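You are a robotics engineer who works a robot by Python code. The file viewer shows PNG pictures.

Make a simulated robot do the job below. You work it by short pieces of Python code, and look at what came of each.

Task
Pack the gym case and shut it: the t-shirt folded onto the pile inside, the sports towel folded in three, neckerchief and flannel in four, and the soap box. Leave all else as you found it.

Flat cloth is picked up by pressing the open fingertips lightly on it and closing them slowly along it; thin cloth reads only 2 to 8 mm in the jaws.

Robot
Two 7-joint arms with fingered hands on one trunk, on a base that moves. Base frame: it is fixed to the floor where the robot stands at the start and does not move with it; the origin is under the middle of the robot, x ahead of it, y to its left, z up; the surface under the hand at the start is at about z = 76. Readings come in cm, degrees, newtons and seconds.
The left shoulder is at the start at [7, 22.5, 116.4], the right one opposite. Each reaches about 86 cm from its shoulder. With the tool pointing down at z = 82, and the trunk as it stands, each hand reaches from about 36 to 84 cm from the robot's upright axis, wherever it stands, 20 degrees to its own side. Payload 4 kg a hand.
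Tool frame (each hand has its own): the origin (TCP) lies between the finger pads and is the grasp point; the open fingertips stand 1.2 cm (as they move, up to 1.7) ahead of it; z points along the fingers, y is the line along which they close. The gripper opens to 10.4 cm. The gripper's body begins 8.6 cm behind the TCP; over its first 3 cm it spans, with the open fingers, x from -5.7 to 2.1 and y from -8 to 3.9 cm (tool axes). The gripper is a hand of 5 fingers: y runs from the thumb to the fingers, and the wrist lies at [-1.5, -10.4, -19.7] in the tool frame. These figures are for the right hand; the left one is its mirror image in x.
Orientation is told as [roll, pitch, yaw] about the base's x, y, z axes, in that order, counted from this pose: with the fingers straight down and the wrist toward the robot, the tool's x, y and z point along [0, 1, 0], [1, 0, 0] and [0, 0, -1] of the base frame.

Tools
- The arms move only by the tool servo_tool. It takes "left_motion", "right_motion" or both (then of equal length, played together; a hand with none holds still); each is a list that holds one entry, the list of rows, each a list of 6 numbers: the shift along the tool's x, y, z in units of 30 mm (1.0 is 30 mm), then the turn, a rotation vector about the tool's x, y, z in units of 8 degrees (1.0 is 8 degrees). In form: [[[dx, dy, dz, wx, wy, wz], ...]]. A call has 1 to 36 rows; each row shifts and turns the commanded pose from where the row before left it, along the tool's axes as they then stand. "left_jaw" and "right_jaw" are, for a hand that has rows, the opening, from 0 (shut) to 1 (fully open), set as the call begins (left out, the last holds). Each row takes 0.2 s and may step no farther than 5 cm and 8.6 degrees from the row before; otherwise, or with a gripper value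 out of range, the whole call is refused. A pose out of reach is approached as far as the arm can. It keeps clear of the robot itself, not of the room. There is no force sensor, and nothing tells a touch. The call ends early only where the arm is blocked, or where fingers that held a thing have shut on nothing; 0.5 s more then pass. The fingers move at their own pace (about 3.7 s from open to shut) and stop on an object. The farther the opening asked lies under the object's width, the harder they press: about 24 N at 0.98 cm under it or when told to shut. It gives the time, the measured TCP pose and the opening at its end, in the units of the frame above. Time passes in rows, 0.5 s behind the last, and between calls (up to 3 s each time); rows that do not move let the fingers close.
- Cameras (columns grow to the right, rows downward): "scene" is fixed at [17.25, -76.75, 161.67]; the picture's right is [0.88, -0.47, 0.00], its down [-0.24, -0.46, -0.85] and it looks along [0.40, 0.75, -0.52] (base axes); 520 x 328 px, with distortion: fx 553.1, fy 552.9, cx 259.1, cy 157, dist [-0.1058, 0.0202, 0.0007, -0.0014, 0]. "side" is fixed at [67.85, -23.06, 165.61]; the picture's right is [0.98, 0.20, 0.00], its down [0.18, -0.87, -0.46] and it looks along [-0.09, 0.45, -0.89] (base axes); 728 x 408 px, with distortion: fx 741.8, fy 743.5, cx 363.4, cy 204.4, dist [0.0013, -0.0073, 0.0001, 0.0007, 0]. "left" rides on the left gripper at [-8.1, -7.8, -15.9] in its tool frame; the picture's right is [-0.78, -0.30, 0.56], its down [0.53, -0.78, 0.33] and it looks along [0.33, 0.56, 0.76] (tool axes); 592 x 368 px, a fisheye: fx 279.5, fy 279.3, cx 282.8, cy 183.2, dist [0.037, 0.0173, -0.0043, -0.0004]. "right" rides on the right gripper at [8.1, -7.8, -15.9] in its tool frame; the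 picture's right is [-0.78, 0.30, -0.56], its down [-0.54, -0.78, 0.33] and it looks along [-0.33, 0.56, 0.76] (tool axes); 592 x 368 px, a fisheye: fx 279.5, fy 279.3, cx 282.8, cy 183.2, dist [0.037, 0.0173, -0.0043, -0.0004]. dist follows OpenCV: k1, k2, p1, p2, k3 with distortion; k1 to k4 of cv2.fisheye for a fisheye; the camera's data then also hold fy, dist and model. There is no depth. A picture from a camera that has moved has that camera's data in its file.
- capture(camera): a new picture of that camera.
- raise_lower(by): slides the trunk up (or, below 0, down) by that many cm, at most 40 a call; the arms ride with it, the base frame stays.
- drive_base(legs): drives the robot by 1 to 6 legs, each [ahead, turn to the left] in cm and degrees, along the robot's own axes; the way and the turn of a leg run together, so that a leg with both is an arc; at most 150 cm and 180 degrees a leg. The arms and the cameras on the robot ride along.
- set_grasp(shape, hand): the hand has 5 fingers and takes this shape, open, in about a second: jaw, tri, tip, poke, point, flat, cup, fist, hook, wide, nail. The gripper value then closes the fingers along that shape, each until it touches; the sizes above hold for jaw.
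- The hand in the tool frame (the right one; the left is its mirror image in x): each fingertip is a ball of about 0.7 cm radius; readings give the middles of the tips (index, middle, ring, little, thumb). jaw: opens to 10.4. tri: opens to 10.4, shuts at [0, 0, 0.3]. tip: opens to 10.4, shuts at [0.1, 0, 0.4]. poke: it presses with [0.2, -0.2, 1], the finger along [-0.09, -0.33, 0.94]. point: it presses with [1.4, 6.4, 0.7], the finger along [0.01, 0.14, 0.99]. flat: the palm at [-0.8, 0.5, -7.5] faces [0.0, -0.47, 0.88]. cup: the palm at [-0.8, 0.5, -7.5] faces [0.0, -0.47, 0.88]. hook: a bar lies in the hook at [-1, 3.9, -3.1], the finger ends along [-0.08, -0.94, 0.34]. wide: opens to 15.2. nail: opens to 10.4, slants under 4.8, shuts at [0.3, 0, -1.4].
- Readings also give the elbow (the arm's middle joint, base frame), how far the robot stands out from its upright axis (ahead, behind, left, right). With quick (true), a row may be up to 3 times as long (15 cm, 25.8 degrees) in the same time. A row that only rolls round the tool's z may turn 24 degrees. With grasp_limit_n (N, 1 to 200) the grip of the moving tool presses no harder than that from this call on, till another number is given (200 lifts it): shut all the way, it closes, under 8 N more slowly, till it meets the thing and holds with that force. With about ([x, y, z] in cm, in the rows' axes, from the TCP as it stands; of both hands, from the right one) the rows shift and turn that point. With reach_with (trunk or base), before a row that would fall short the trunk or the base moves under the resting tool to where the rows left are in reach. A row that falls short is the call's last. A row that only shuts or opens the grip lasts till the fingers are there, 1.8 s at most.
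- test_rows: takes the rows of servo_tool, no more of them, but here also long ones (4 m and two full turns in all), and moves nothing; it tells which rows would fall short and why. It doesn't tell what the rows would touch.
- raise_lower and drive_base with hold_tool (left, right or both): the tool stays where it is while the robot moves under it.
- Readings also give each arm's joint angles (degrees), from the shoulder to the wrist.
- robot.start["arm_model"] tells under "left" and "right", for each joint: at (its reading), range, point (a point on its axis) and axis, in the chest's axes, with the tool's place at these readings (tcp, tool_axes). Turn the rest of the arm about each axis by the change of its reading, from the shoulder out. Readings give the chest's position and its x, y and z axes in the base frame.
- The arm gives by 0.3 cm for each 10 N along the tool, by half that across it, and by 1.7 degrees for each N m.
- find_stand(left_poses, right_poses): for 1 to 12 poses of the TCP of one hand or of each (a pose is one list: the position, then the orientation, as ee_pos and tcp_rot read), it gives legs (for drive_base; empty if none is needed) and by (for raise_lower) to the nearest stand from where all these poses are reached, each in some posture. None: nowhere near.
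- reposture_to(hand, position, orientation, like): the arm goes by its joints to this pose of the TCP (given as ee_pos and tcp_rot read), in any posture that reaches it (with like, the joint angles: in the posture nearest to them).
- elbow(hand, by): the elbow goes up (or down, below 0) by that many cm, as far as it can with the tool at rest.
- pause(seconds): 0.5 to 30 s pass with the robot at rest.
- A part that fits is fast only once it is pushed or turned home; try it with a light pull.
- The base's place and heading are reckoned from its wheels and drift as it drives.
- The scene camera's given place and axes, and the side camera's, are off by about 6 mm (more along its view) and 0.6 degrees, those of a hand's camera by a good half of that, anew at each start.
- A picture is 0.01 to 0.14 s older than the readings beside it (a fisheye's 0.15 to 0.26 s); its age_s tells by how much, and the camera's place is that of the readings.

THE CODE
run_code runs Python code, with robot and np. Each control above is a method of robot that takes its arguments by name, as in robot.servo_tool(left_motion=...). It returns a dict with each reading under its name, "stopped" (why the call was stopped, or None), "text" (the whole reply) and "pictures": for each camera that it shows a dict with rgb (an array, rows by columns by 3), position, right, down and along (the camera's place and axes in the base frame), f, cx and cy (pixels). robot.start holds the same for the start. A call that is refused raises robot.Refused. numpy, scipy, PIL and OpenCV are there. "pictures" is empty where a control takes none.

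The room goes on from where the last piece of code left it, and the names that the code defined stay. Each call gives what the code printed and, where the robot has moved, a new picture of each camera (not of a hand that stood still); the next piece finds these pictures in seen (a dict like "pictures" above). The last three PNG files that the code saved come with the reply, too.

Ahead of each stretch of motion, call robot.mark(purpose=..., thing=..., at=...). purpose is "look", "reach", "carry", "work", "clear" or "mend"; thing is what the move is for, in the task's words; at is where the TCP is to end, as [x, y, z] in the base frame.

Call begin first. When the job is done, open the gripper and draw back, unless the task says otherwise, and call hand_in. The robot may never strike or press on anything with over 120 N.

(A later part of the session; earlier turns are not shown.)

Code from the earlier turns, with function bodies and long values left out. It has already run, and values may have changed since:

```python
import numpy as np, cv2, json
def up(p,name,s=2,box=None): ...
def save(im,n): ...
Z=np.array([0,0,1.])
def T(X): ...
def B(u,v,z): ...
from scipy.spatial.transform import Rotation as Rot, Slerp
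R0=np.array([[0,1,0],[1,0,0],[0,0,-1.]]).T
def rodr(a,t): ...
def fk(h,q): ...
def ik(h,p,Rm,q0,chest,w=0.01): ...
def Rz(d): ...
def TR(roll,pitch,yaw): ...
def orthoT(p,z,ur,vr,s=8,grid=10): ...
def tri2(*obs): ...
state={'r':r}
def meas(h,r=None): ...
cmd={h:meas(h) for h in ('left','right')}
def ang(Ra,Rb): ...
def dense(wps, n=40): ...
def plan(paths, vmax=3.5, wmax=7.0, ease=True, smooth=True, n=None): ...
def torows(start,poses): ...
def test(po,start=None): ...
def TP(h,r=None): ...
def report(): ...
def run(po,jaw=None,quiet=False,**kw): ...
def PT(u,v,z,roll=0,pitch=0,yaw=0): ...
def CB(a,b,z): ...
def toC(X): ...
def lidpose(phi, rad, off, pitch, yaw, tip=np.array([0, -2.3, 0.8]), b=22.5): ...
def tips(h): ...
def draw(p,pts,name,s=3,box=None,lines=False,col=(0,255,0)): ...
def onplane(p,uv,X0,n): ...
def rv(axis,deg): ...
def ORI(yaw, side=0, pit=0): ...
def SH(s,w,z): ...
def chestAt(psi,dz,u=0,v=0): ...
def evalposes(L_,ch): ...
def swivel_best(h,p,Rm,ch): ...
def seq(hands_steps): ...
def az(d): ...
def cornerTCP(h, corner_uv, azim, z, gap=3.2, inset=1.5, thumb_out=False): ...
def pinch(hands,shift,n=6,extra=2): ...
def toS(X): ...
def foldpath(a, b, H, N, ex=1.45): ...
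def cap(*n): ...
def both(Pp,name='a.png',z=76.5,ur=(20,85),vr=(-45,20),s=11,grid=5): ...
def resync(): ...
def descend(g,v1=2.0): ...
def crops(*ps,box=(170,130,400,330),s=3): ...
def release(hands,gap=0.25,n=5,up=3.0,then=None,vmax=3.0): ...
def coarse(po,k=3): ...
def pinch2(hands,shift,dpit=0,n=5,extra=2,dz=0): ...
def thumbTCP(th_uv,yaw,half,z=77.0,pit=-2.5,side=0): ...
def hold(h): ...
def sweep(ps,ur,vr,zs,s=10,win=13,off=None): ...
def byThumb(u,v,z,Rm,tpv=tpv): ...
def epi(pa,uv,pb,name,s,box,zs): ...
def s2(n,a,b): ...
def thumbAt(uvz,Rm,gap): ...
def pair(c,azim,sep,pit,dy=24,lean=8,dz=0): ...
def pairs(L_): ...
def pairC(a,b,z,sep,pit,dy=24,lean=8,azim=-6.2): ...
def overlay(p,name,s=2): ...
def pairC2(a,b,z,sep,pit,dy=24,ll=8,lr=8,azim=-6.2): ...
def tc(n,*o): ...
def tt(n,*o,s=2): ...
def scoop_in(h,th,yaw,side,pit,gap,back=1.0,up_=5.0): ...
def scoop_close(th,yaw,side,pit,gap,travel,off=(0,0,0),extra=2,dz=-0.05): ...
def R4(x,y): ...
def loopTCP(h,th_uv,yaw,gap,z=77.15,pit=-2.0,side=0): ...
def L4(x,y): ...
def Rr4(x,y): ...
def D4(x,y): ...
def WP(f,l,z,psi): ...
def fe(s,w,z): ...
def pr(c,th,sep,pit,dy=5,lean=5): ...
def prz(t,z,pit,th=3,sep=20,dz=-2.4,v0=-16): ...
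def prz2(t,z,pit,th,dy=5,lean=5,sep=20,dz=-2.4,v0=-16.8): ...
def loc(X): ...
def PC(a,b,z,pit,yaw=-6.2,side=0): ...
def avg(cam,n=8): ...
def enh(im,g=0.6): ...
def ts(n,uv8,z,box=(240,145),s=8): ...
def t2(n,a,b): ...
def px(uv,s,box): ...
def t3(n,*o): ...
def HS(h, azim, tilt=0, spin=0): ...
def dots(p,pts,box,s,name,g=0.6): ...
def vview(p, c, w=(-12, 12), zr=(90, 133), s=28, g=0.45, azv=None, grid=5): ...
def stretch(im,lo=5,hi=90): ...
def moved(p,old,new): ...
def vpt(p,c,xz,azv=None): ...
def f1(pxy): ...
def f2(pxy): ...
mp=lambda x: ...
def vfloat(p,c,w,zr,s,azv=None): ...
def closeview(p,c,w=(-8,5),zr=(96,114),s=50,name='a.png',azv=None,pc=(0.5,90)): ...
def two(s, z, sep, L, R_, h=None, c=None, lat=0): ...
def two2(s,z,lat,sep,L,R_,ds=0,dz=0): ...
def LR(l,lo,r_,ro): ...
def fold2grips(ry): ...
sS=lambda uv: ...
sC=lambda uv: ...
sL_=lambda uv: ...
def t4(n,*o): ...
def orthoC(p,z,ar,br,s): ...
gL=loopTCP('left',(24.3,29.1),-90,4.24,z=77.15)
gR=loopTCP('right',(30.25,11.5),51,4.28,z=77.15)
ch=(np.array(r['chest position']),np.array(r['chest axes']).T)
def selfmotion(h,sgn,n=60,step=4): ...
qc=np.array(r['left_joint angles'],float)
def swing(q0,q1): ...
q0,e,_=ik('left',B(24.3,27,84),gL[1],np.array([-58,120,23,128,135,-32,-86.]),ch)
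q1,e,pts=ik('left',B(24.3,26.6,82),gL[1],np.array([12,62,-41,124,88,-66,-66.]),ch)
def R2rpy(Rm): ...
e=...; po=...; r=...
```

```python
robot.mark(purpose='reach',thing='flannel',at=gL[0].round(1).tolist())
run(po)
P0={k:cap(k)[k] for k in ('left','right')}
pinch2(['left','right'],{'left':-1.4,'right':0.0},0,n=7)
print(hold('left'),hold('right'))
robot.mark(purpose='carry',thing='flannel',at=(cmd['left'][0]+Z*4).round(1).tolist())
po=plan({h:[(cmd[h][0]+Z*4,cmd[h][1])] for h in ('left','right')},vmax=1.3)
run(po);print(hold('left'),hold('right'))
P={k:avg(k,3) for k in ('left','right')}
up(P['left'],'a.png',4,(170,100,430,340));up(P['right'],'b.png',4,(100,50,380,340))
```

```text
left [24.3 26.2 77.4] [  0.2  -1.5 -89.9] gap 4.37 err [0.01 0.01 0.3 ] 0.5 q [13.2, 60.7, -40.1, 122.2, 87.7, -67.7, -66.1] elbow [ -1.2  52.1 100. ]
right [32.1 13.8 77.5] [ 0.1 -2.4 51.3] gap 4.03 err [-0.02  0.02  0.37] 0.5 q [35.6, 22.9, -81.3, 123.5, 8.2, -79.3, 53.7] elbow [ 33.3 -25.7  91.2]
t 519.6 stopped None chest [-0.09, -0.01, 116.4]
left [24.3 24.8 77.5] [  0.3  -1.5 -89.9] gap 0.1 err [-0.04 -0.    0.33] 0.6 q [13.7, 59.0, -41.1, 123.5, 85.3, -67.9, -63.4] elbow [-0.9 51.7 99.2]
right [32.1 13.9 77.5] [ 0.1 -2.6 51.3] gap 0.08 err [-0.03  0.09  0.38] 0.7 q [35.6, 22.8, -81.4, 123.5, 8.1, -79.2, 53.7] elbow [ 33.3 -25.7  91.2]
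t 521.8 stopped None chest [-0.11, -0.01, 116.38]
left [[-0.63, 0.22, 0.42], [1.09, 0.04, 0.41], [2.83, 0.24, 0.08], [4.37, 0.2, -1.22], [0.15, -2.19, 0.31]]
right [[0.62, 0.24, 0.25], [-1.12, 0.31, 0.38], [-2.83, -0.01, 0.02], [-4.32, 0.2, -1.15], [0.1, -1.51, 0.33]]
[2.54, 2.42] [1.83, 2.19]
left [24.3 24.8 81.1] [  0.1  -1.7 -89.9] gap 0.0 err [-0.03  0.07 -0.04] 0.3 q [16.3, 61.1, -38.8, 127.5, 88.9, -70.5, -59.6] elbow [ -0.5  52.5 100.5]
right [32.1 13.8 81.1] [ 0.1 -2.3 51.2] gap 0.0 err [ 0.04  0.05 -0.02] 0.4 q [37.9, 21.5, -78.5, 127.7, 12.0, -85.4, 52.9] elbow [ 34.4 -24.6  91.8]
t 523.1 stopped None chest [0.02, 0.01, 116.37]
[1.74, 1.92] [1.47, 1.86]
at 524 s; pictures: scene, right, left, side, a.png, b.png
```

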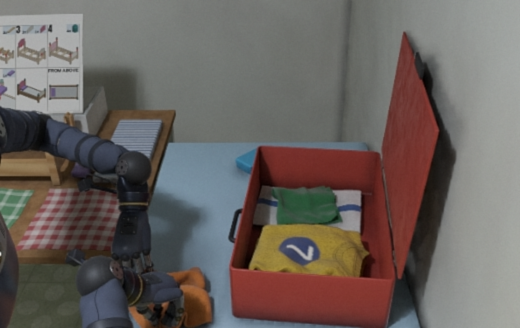

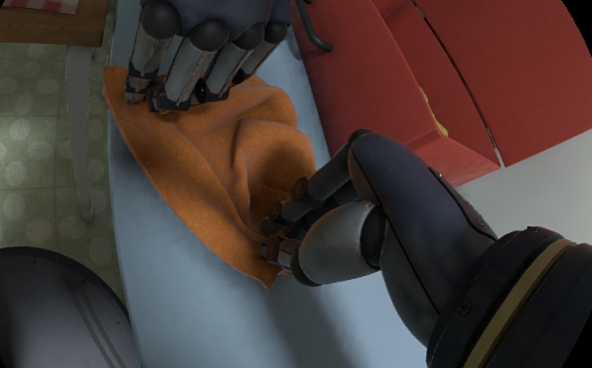

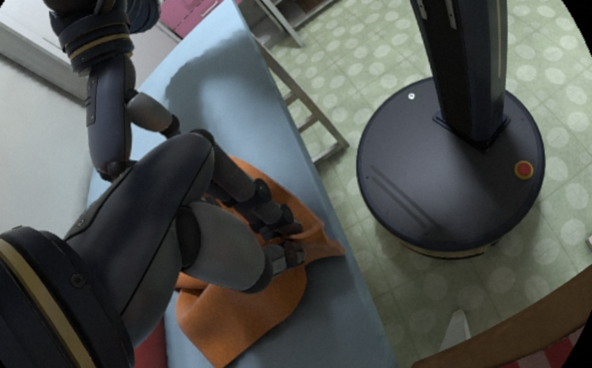

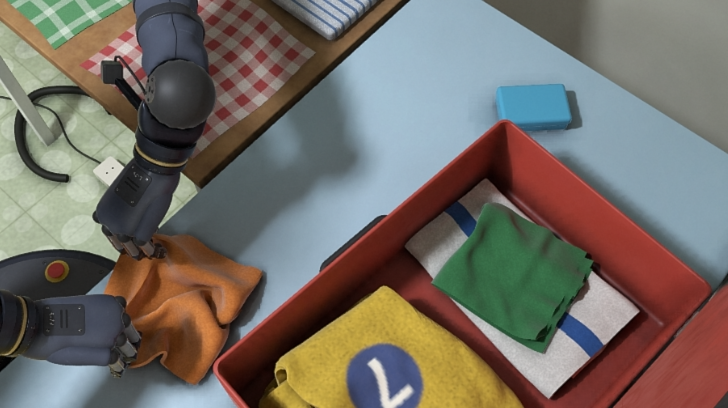

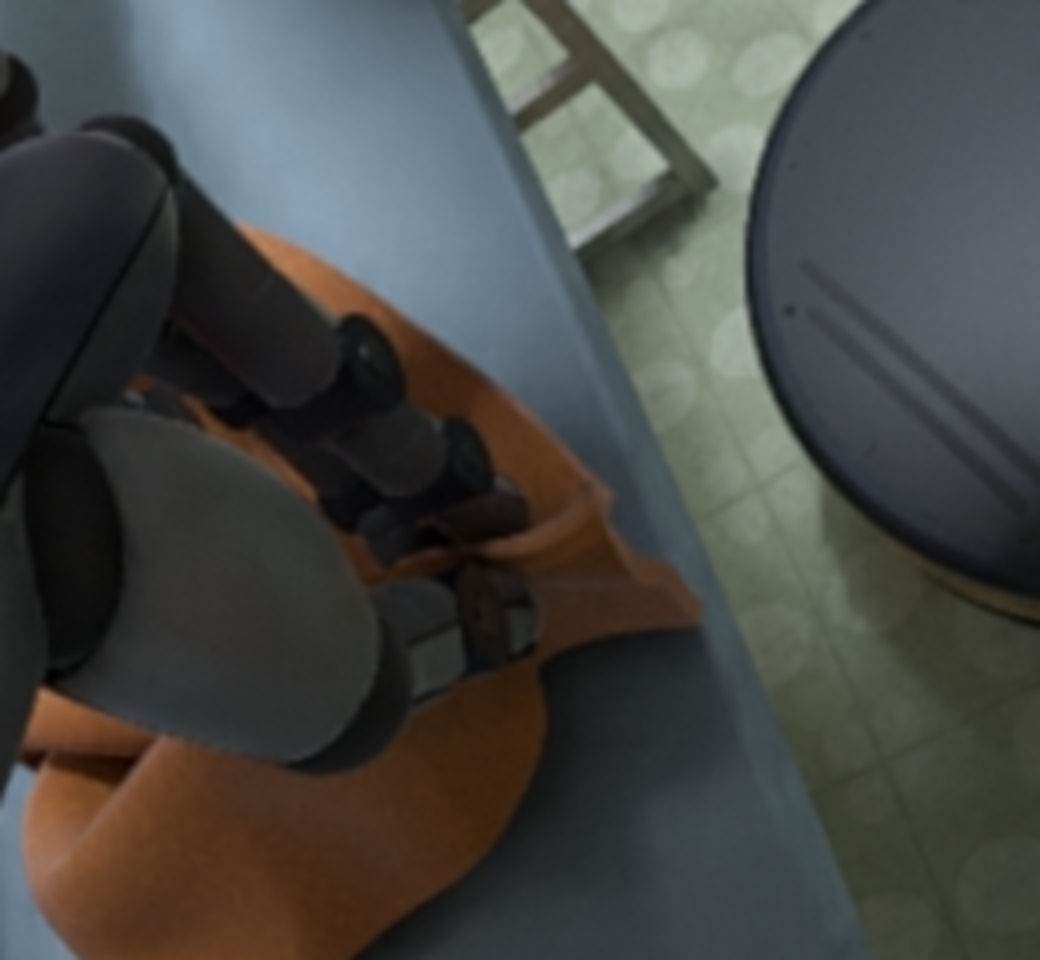

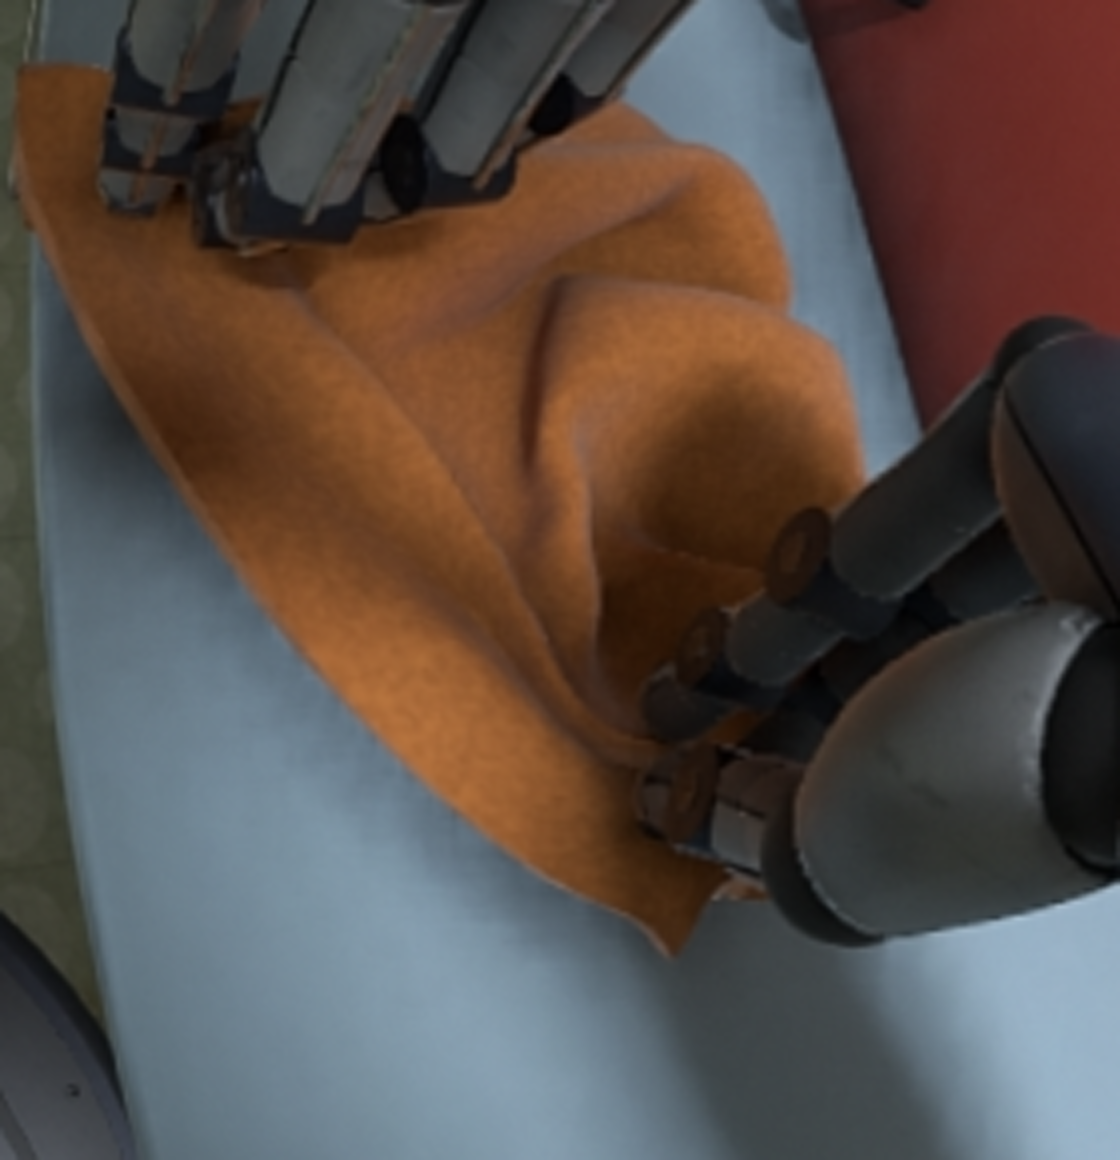

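```python
po=plan(pairs([LR((31,18,93),(-86,0,-3),(37.3,5.2,91.5),(31,0,9)),LR((41.2,10.0,104),(-80,0,-5),(43.8,-4.6,101.5),(10,0,20))]),vmax=2.6,wmax=6)
t=test(po);print(len(po['left']),t[:300])
if t.startswith('every row'):
    robot.mark(purpose='carry',thing='flannel',at=B(41.2,10,104).round(1).tolist())
    run(po);print(hold('left'),hold('right'))
    if min(hold('left')[0],hold('right')[0])>1.15:
        r=robot.drive_base(legs=[[0,-17]]);state['r']=r;resync();report();print(hold('left'),hold('right'),r['chest axes'])
    P={k:avg(k,3) for k in ('left','right','scene')}
    up(P['left'],'a.png',2);up(P['right'],'b.png',2)
```

```text
15 every row is in reach
left fingertips at the last pose, as now bent (base frame): [[40.2, -11.2, 103.5], [41.7, -11.7, 103.4], [43.4, -12.1, 103.9], [44.8, -12.7, 105.1], [41.3, -9.8, 103.5]]
right fingertips at the last pose, as now bent (base frame): [[36.6, -24.7, 100.9], [35.6, -26.5, 101.0], [3
left [ 41.1   9.8 104. ] [ -0.2  -4.7 -80.1] gap 0.0 err [-0.06 -0.22 -0.01] 0.4 q [63.4, 21.4, -44.7, 109.5, 88.9, -89.7, -17.7] elbow [ 25.6  41.4 103.7]
right [ 44.   -4.7 101.5] [ 0.3 20.3 10. ] gap 0.0 err [ 0.17 -0.06 -0.02] 0.4 q [85.0, 48.8, -69.5, 126.7, 80.6, -102.6, 79.6] elbow [ 41.2 -36.6 115.1]
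t 530.8 stopped None chest [0.02, -0.06, 116.44]
[1.74, 2.08] [1.51, 1.76]
left [ 42.2  -2.6 103.9] [  0.   -4.8 -96.9] gap 0.0 err [0. 0. 0.] 0.0 q [63.3, 21.4, -44.7, 109.6, 88.7, -89.6, -17.7] elbow [ 36.4  32.2 103.7]
right [ 40.7 -17.2 101.4] [ 0.3 20.3 -6.8] gap 0.0 err [0. 0. 0.] 0.0 q [84.9, 48.9, -69.4, 126.9, 80.4, -102.7, 79.6] elbow [ 28.8 -46.9 115.1]
t 532.6 stopped None chest [-0.01, -0.07, 116.41]
[1.59, 1.89] [1.51, 1.66] [[0.8608, -0.509, -0.0001], [0.509, 0.8608, 0.0006], [-0.0002, -0.0006, 1.0]]
at 534 s; pictures: scene, right, left, side, a.png, b.png
```

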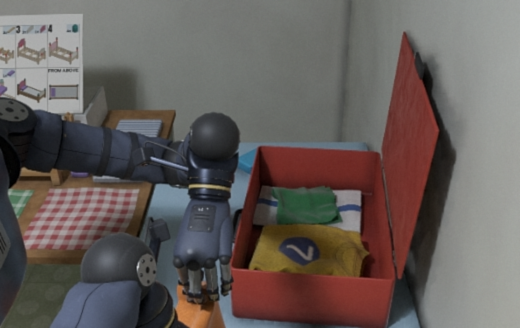

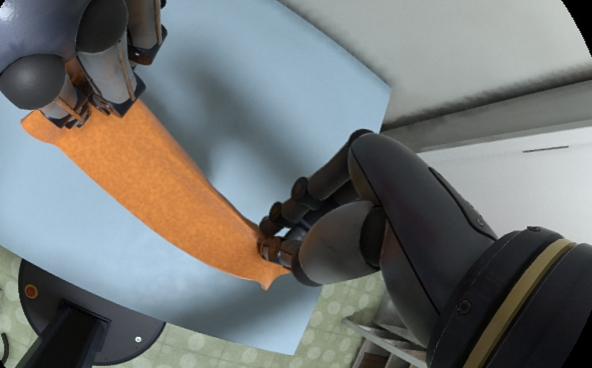

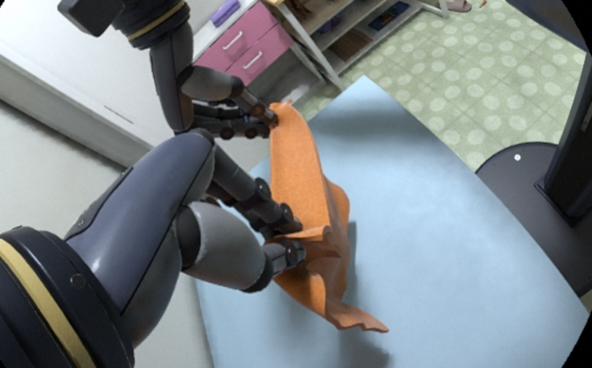

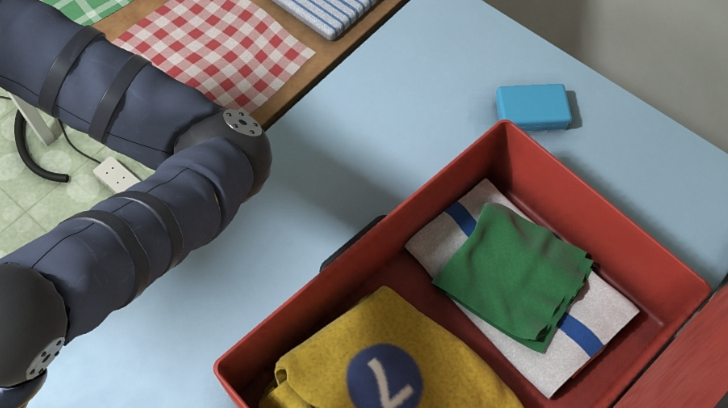

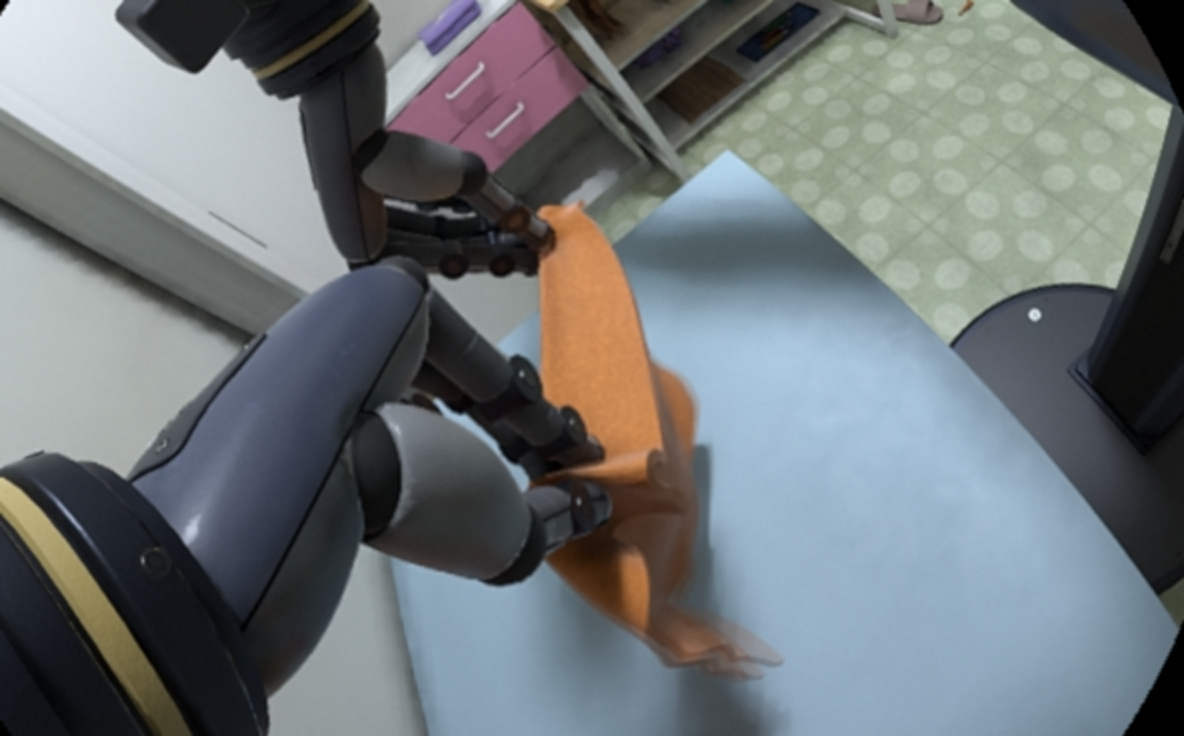

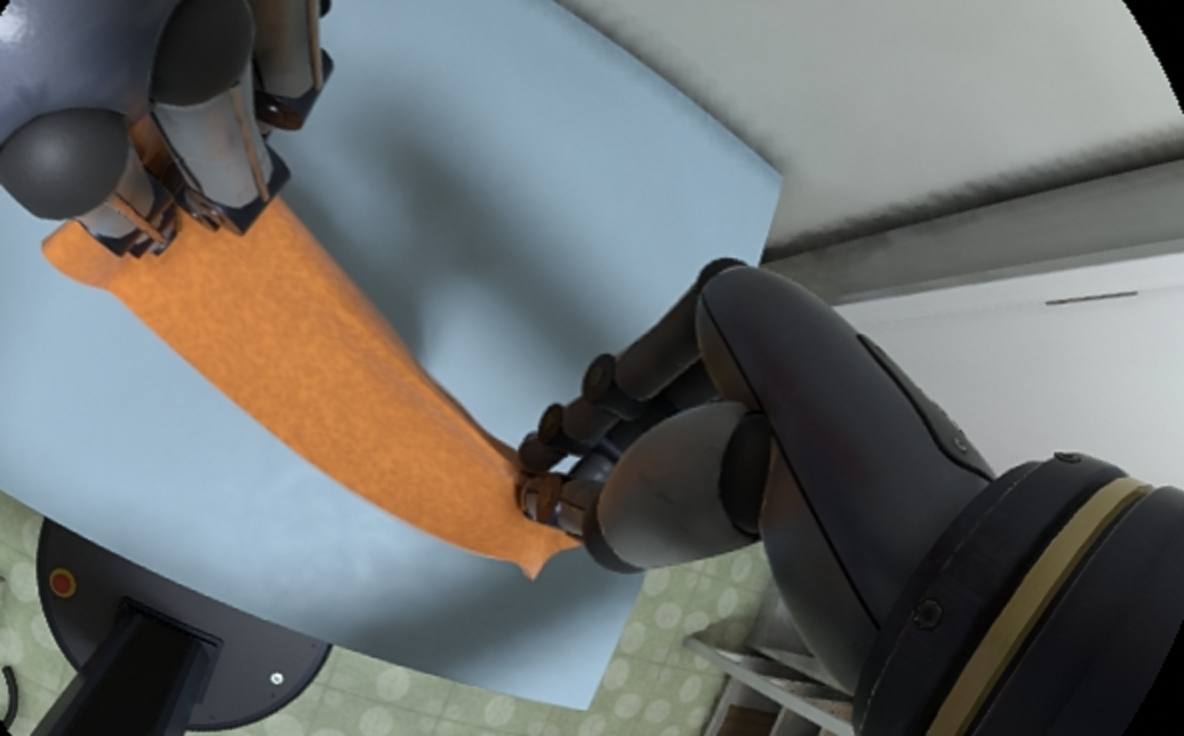

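```python
Ph=cap('left')
hH=-7.0;fw=az(hH);lf=az(hH+90)
L0=T(cmd['left'][0]).astype(float);R0p=T(cmd['right'][0]).astype(float)
def dr(ds,zl,zr,dsr=0,pr=20,sl=0,pl=-5,dl=0):
    l=L0+fw*ds+lf*dl;l[2]=zl; r_=R0p+fw*(ds+dsr)+lf*dl;r_[2]=zr
    return LR(l,(hH-90,sl,pl),r_,(hH,0,pr))
po=plan(pairs([dr(5,99.5,97),dr(12,94.5,92.2),dr(20,88.5,86.5,0.5,15)]),vmax=2.0,wmax=6)
t=test(po);print(len(po['left']),t[:300])
if t.startswith('every row'):
    robot.mark(purpose='work',thing='flannel',at=po['left'][-1][0].round(1).tolist())
    run(po);print(hold('left'),hold('right'))
P=cap('left','right')
up(Ph['left'],'a.png',4,(240,80,440,360));save(np.vstack([enh(P['left']['rgb'],0.8),enh(P['right']['rgb'],0.8)]).repeat(2,0).repeat(2,1),'b.png')
both(P,'c.png',z=76.4,ur=(38,70),vr=(-30,8),s=17)
```

```text
15 every row is in reach
left fingertips at the last pose, as now bent (base frame): [[51.3, -34.2, 88.1], [52.6, -35.2, 88.0], [54.2, -36.0, 88.5], [55.3, -37.0, 89.7], [52.6, -33.2, 88.0]]
right fingertips at the last pose, as now bent (base frame): [[44.4, -46.2, 86.1], [43.0, -47.7, 86.1], [42.2, -
left [62.1 -5.  88.5] [ -0.1  -4.8 -96.8] gap 0.0 err [ 0.04  0.03 -0.02] 0.3 q [65.7, 4.1, -49.3, 47.8, 83.4, -79.8, -64.6] elbow [ 38.3  22.3 104.1]
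right [ 61.1 -19.6  86.5] [ 0.  15.2 -6.9] gap 0.0 err [0.02 0.11 0.03] 0.2 q [73.1, 35.7, -78.3, 83.9, 58.7, -76.9, 54.1] elbow [ 32.7 -41.1 108.7]
t 538.2 stopped None chest [0.05, -0.03, 116.44]
[1.59, 1.83] [1.47, 1.69]
at 538 s; pictures: scene, right, left, side, a.png, b.png, c.png
```

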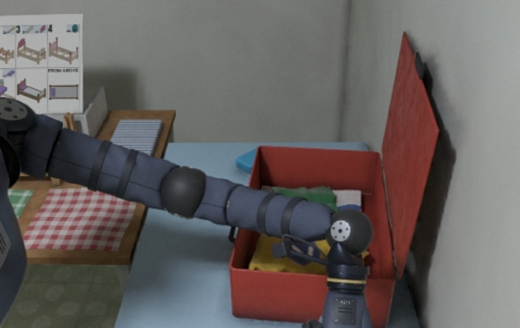

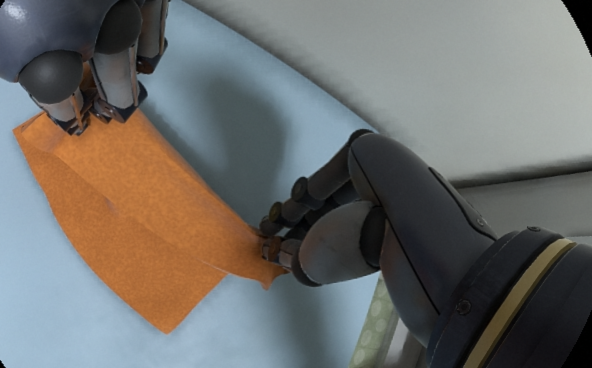

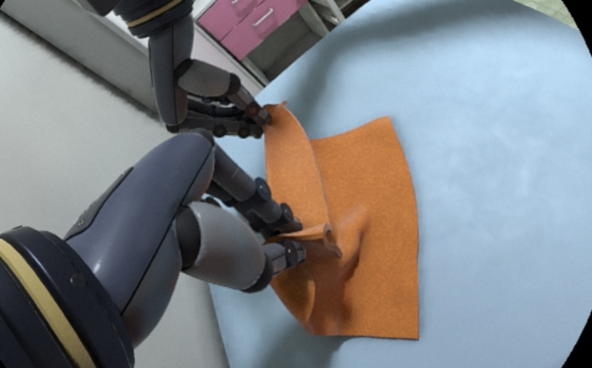

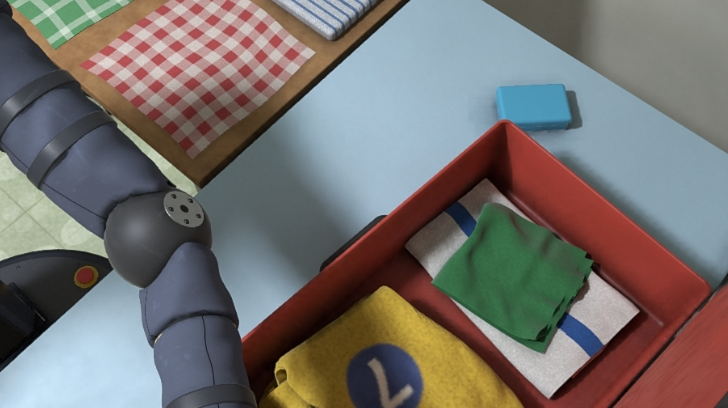

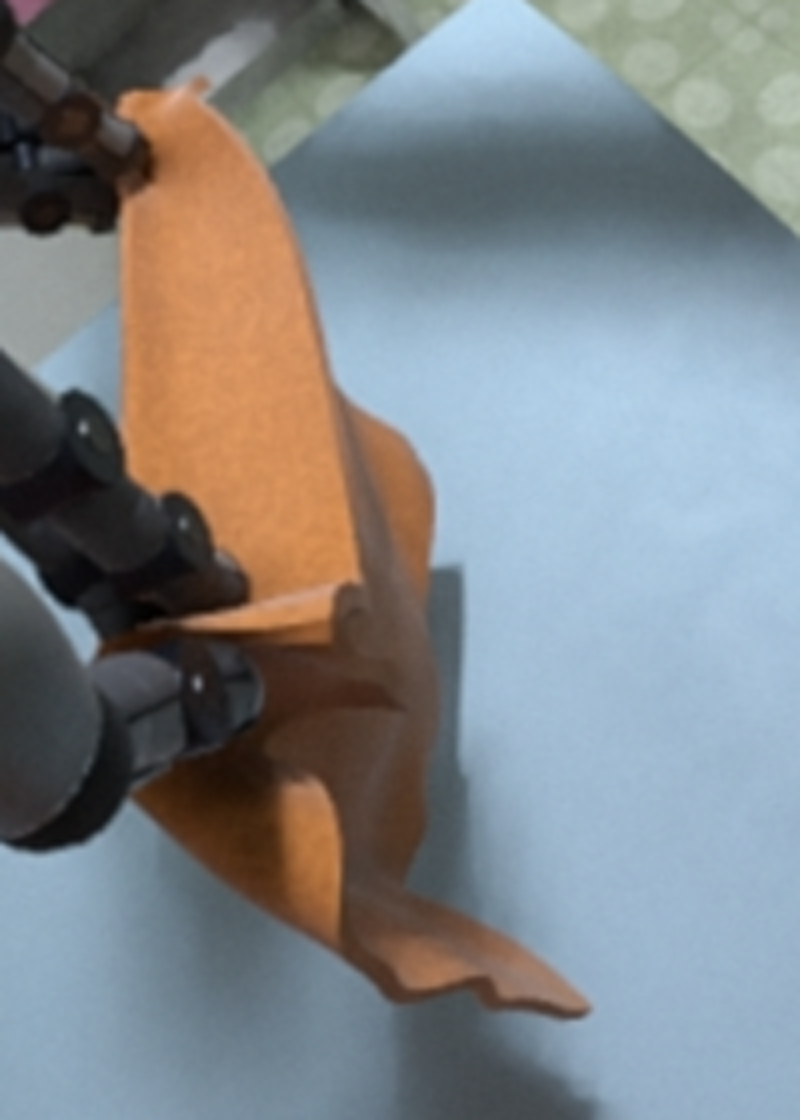

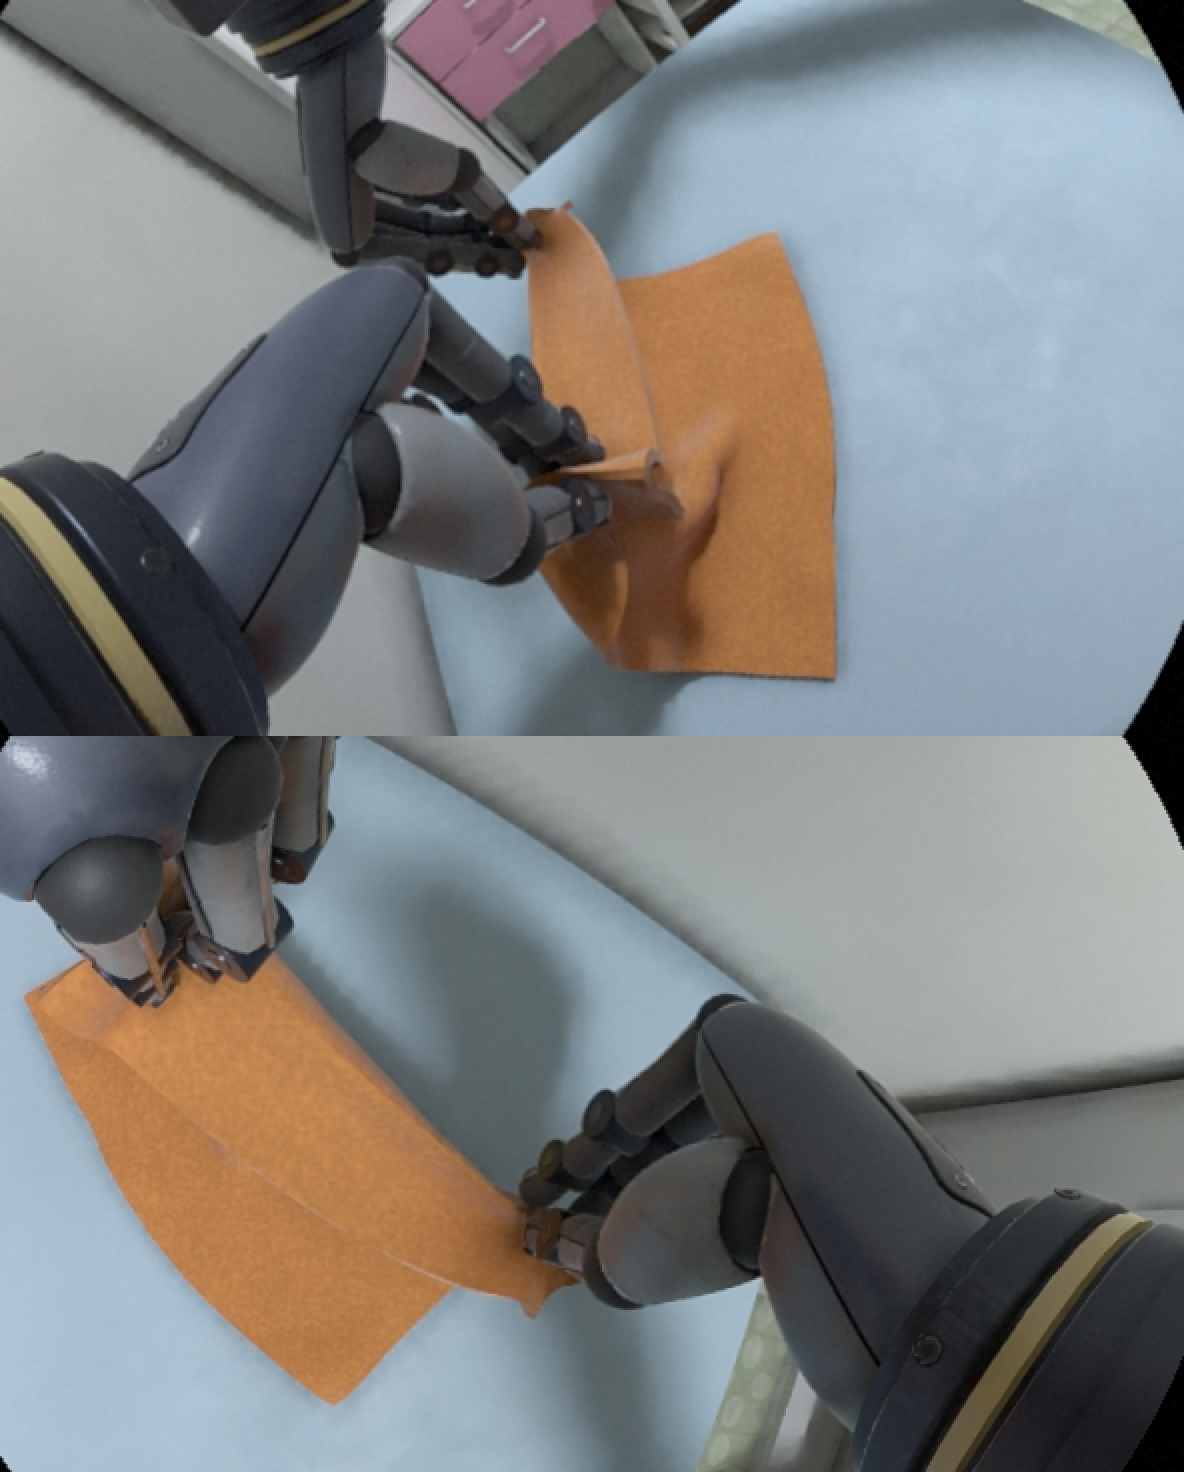

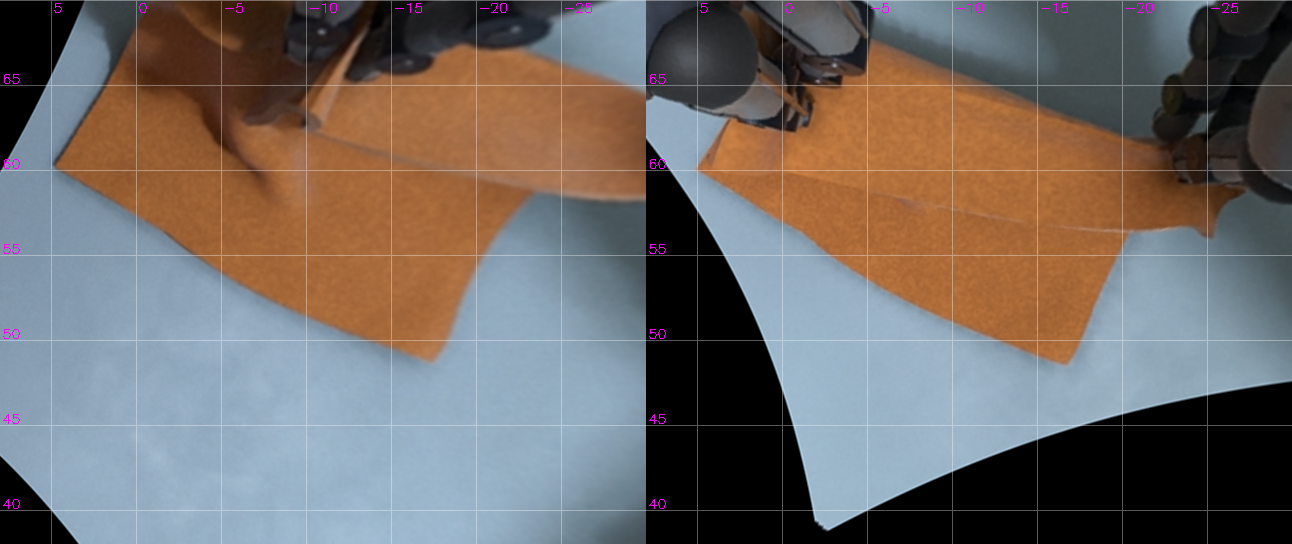

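```python
robot.mark(purpose='work',thing='flannel',at=B(58.6,-2.6,79.5).round(1).tolist())
r=robot.drive_base(legs=[[0,-14]],hold_tool='both');state['r']=r;resync();report();print(hold('left'),hold('right'))
BRc=np.array([48.6,-16.8,0.]);hF=-28.;e1=az(hF);e2=az(hF+90)
def F(s,l,z): return BRc+e1*s+e2*l+Z*z
wp=[LR(F(11.8,17.0,85),(-109,8,-5),F(13,2.7,84.6),(-20,0,10)),
    LR(F(8.5,17.0,82.6),(-114,4,-4),F(10.2,2.5,82.3),(-25,0,4)),
    LR(F(3.2,17.0,79.8),(-118,0,-3),F(6.2,2.4,79.8),(-28,0,-2))]
po=seq([(pairs(wp[:1]),dict(vmax=1.8,wmax=5)),(pairs(wp[1:]),dict(vmax=1.6,wmax=5))])
t=test(po);print(len(po['left']),t[:300])
if t.startswith('every row'):
    run(po);print(hold('left'),hold('right'))
P=cap('left','right')
save(np.vstack([enh(P['left']['rgb'],0.8),enh(P['right']['rgb'],0.8)]).repeat(2,0).repeat(2,1),'b.png')
both(P,'c.png',z=76.6,ur=(44,76),vr=(-28,10),s=17)
```

```text
left [62.1 -5.1 88.4] [  0.   -5.2 -97.2] gap 0.0 err [0. 0. 0.] 0.0 q [56.3, 26.9, -43.6, 70.6, 85.3, -78.8, -54.4] elbow [ 41.4  26.  100.9]
right [ 61.1 -19.7  86.5] [ 0.2 15.2 -7. ] gap 0.0 err [0. 0. 0.] 0.0 q [75.4, 12.8, -79.5, 65.8, 59.0, -74.6, 45.0] elbow [ 29.7 -37.3 108.5]
t 541.8 stopped None chest [0.05, -0.03, 116.39]
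[1.73, 1.88] [1.47, 1.69]
13 every row is in reach
left fingertips at the last pose, as now bent (base frame): [[49.9, -31.3, 79.4], [50.8, -32.6, 79.3], [51.9, -34.0, 79.8], [52.6, -35.3, 81.0], [51.5, -30.9, 79.4]]
right fingertips at the last pose, as now bent (base frame): [[40.5, -41.9, 79.4], [38.7, -42.9, 79.3], [37.4, -
left [59.4 -3.3 79.8] [   0.2   -2.8 -117.8] gap 0.0 err [-0.03 -0.04  0.  ] 0.4 q [52.9, 22.8, -46.2, 59.5, 86.8, -85.6, -80.6] elbow [40.5 23.9 98.8]
right [ 55.2 -17.5  79.8] [  0.1  -2.  -27.7] gap 0.0 err [-0.02  0.05  0.04] 0.3 q [65.7, 17.0, -88.9, 89.8, 27.5, -82.7, 90.6] elbow [ 26.8 -38.9 103.2]
t 544.9 stopped None chest [0.04, -0.0, 116.39]
[1.76, 1.95] [1.47, 1.69]
at 545 s; pictures: scene, right, left, side, b.png, c.png
```

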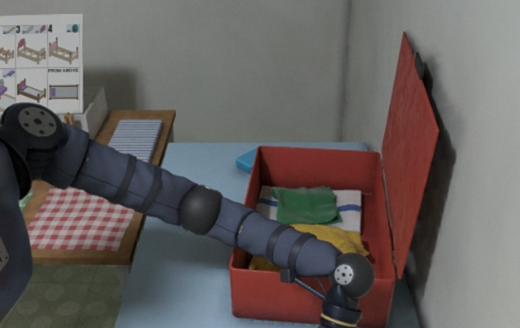

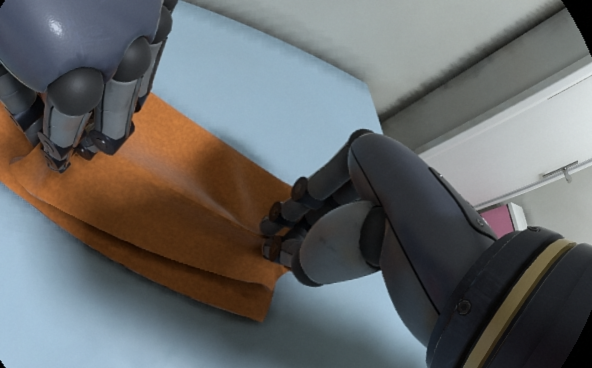

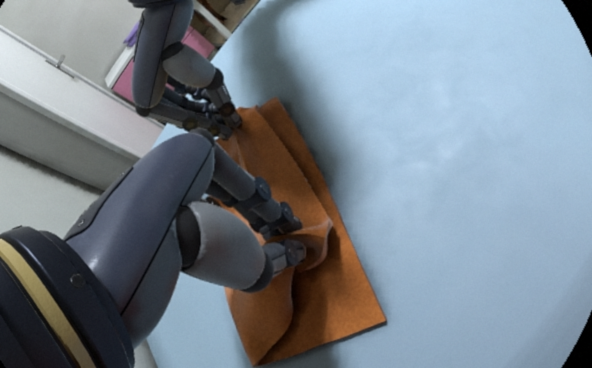

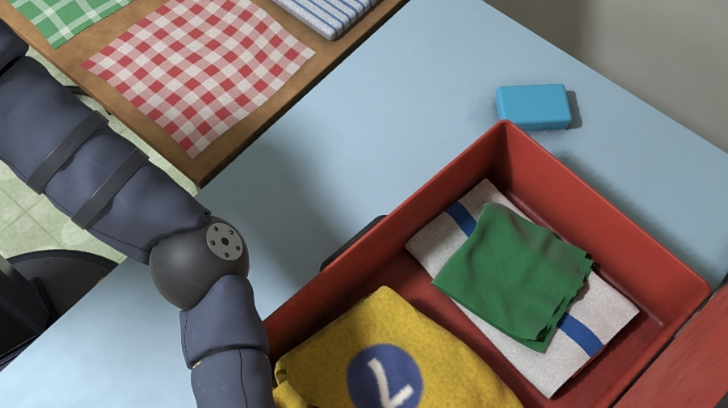

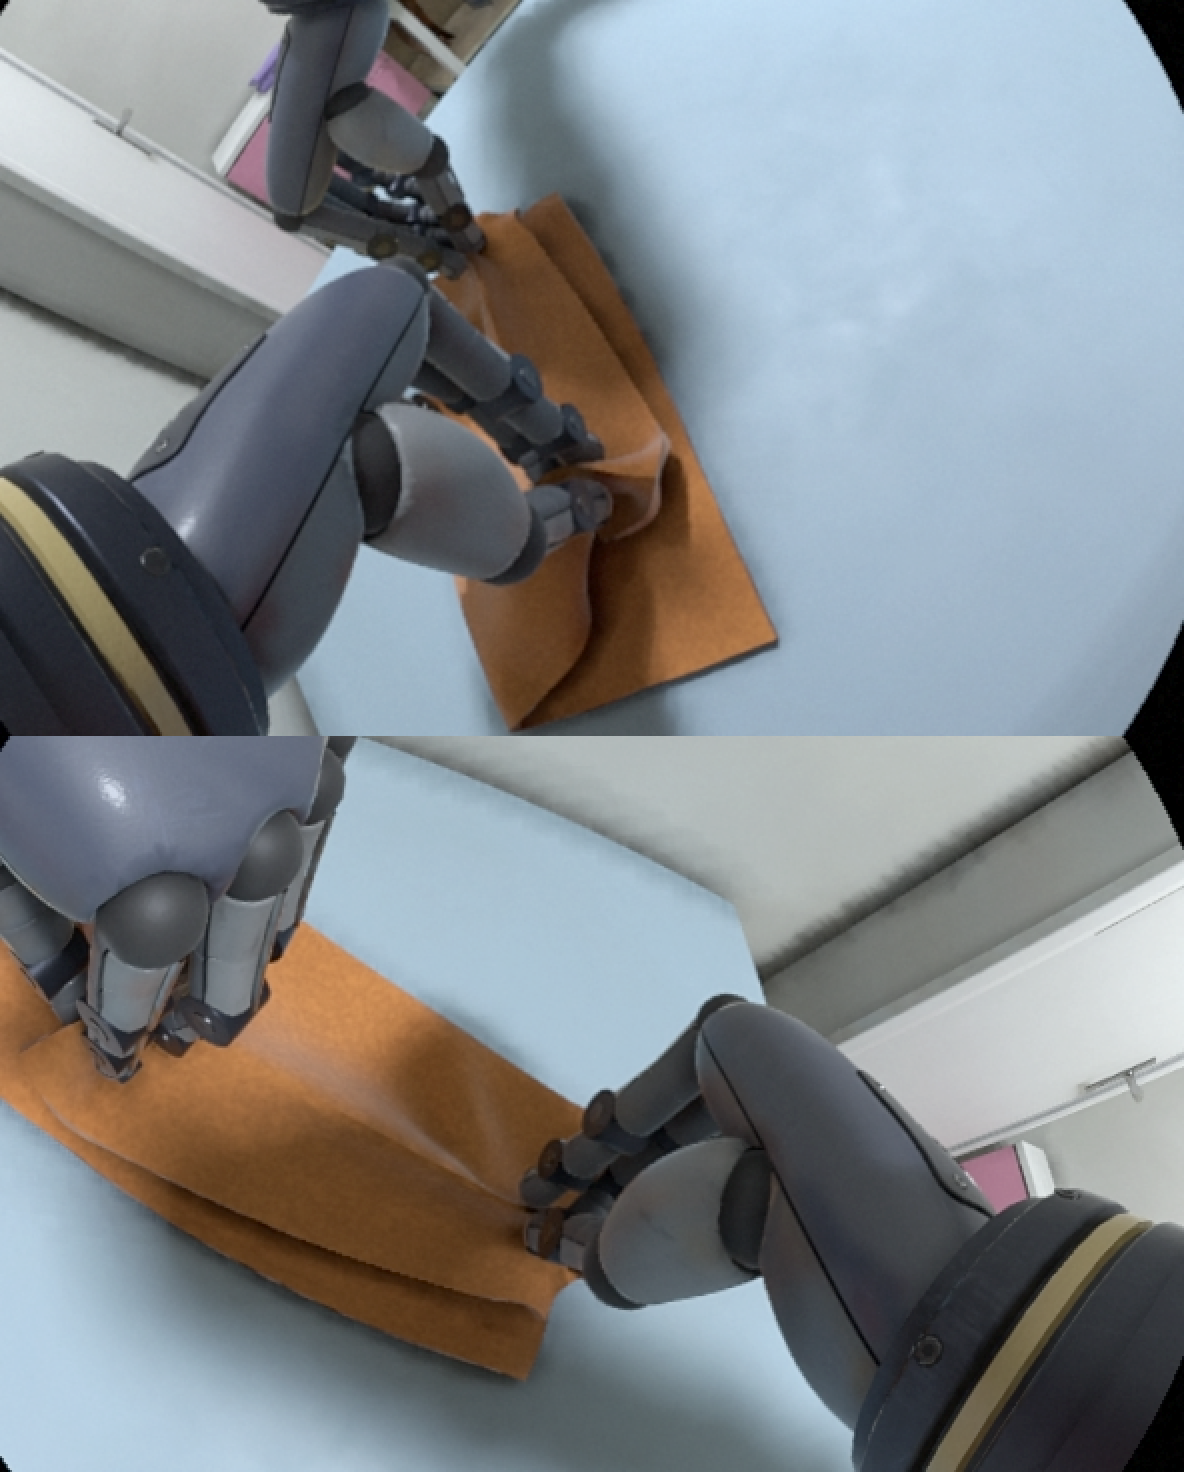

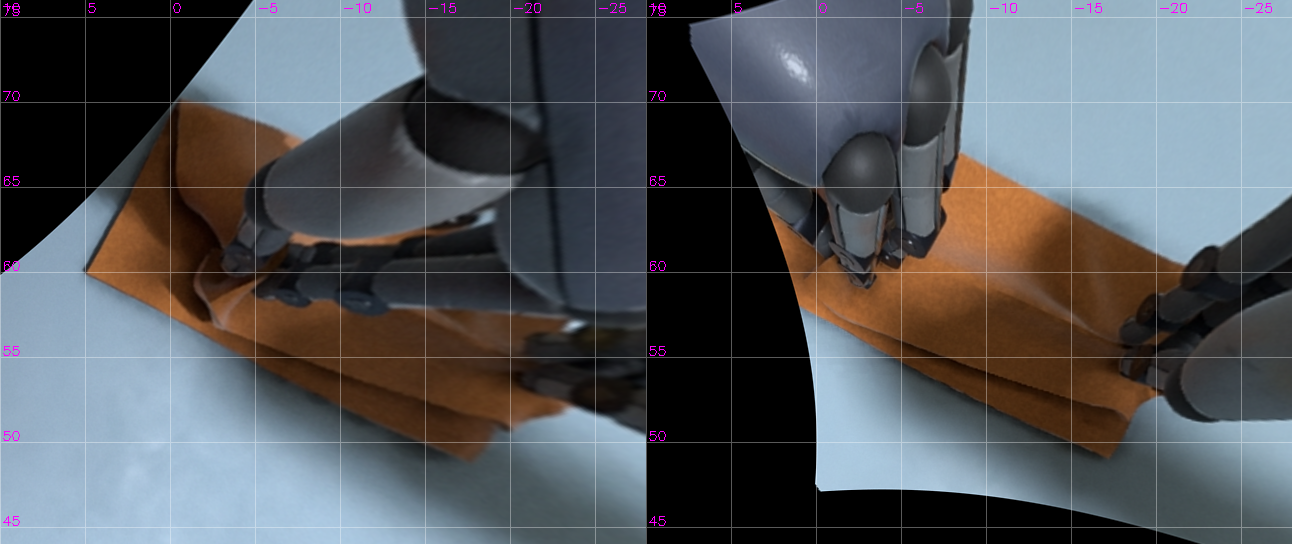

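```python
q=dict(P['left']);q['rgb']=enh(q['rgb'],0.6);up(q,'a.png',6,(230,190,400,368))
q=dict(P['right']);q['rgb']=enh(q['rgb'],0.6);up(q,'b.png',6,(0,90,130,230))
```

```text
at 545 s; pictures: a.png, b.png
```

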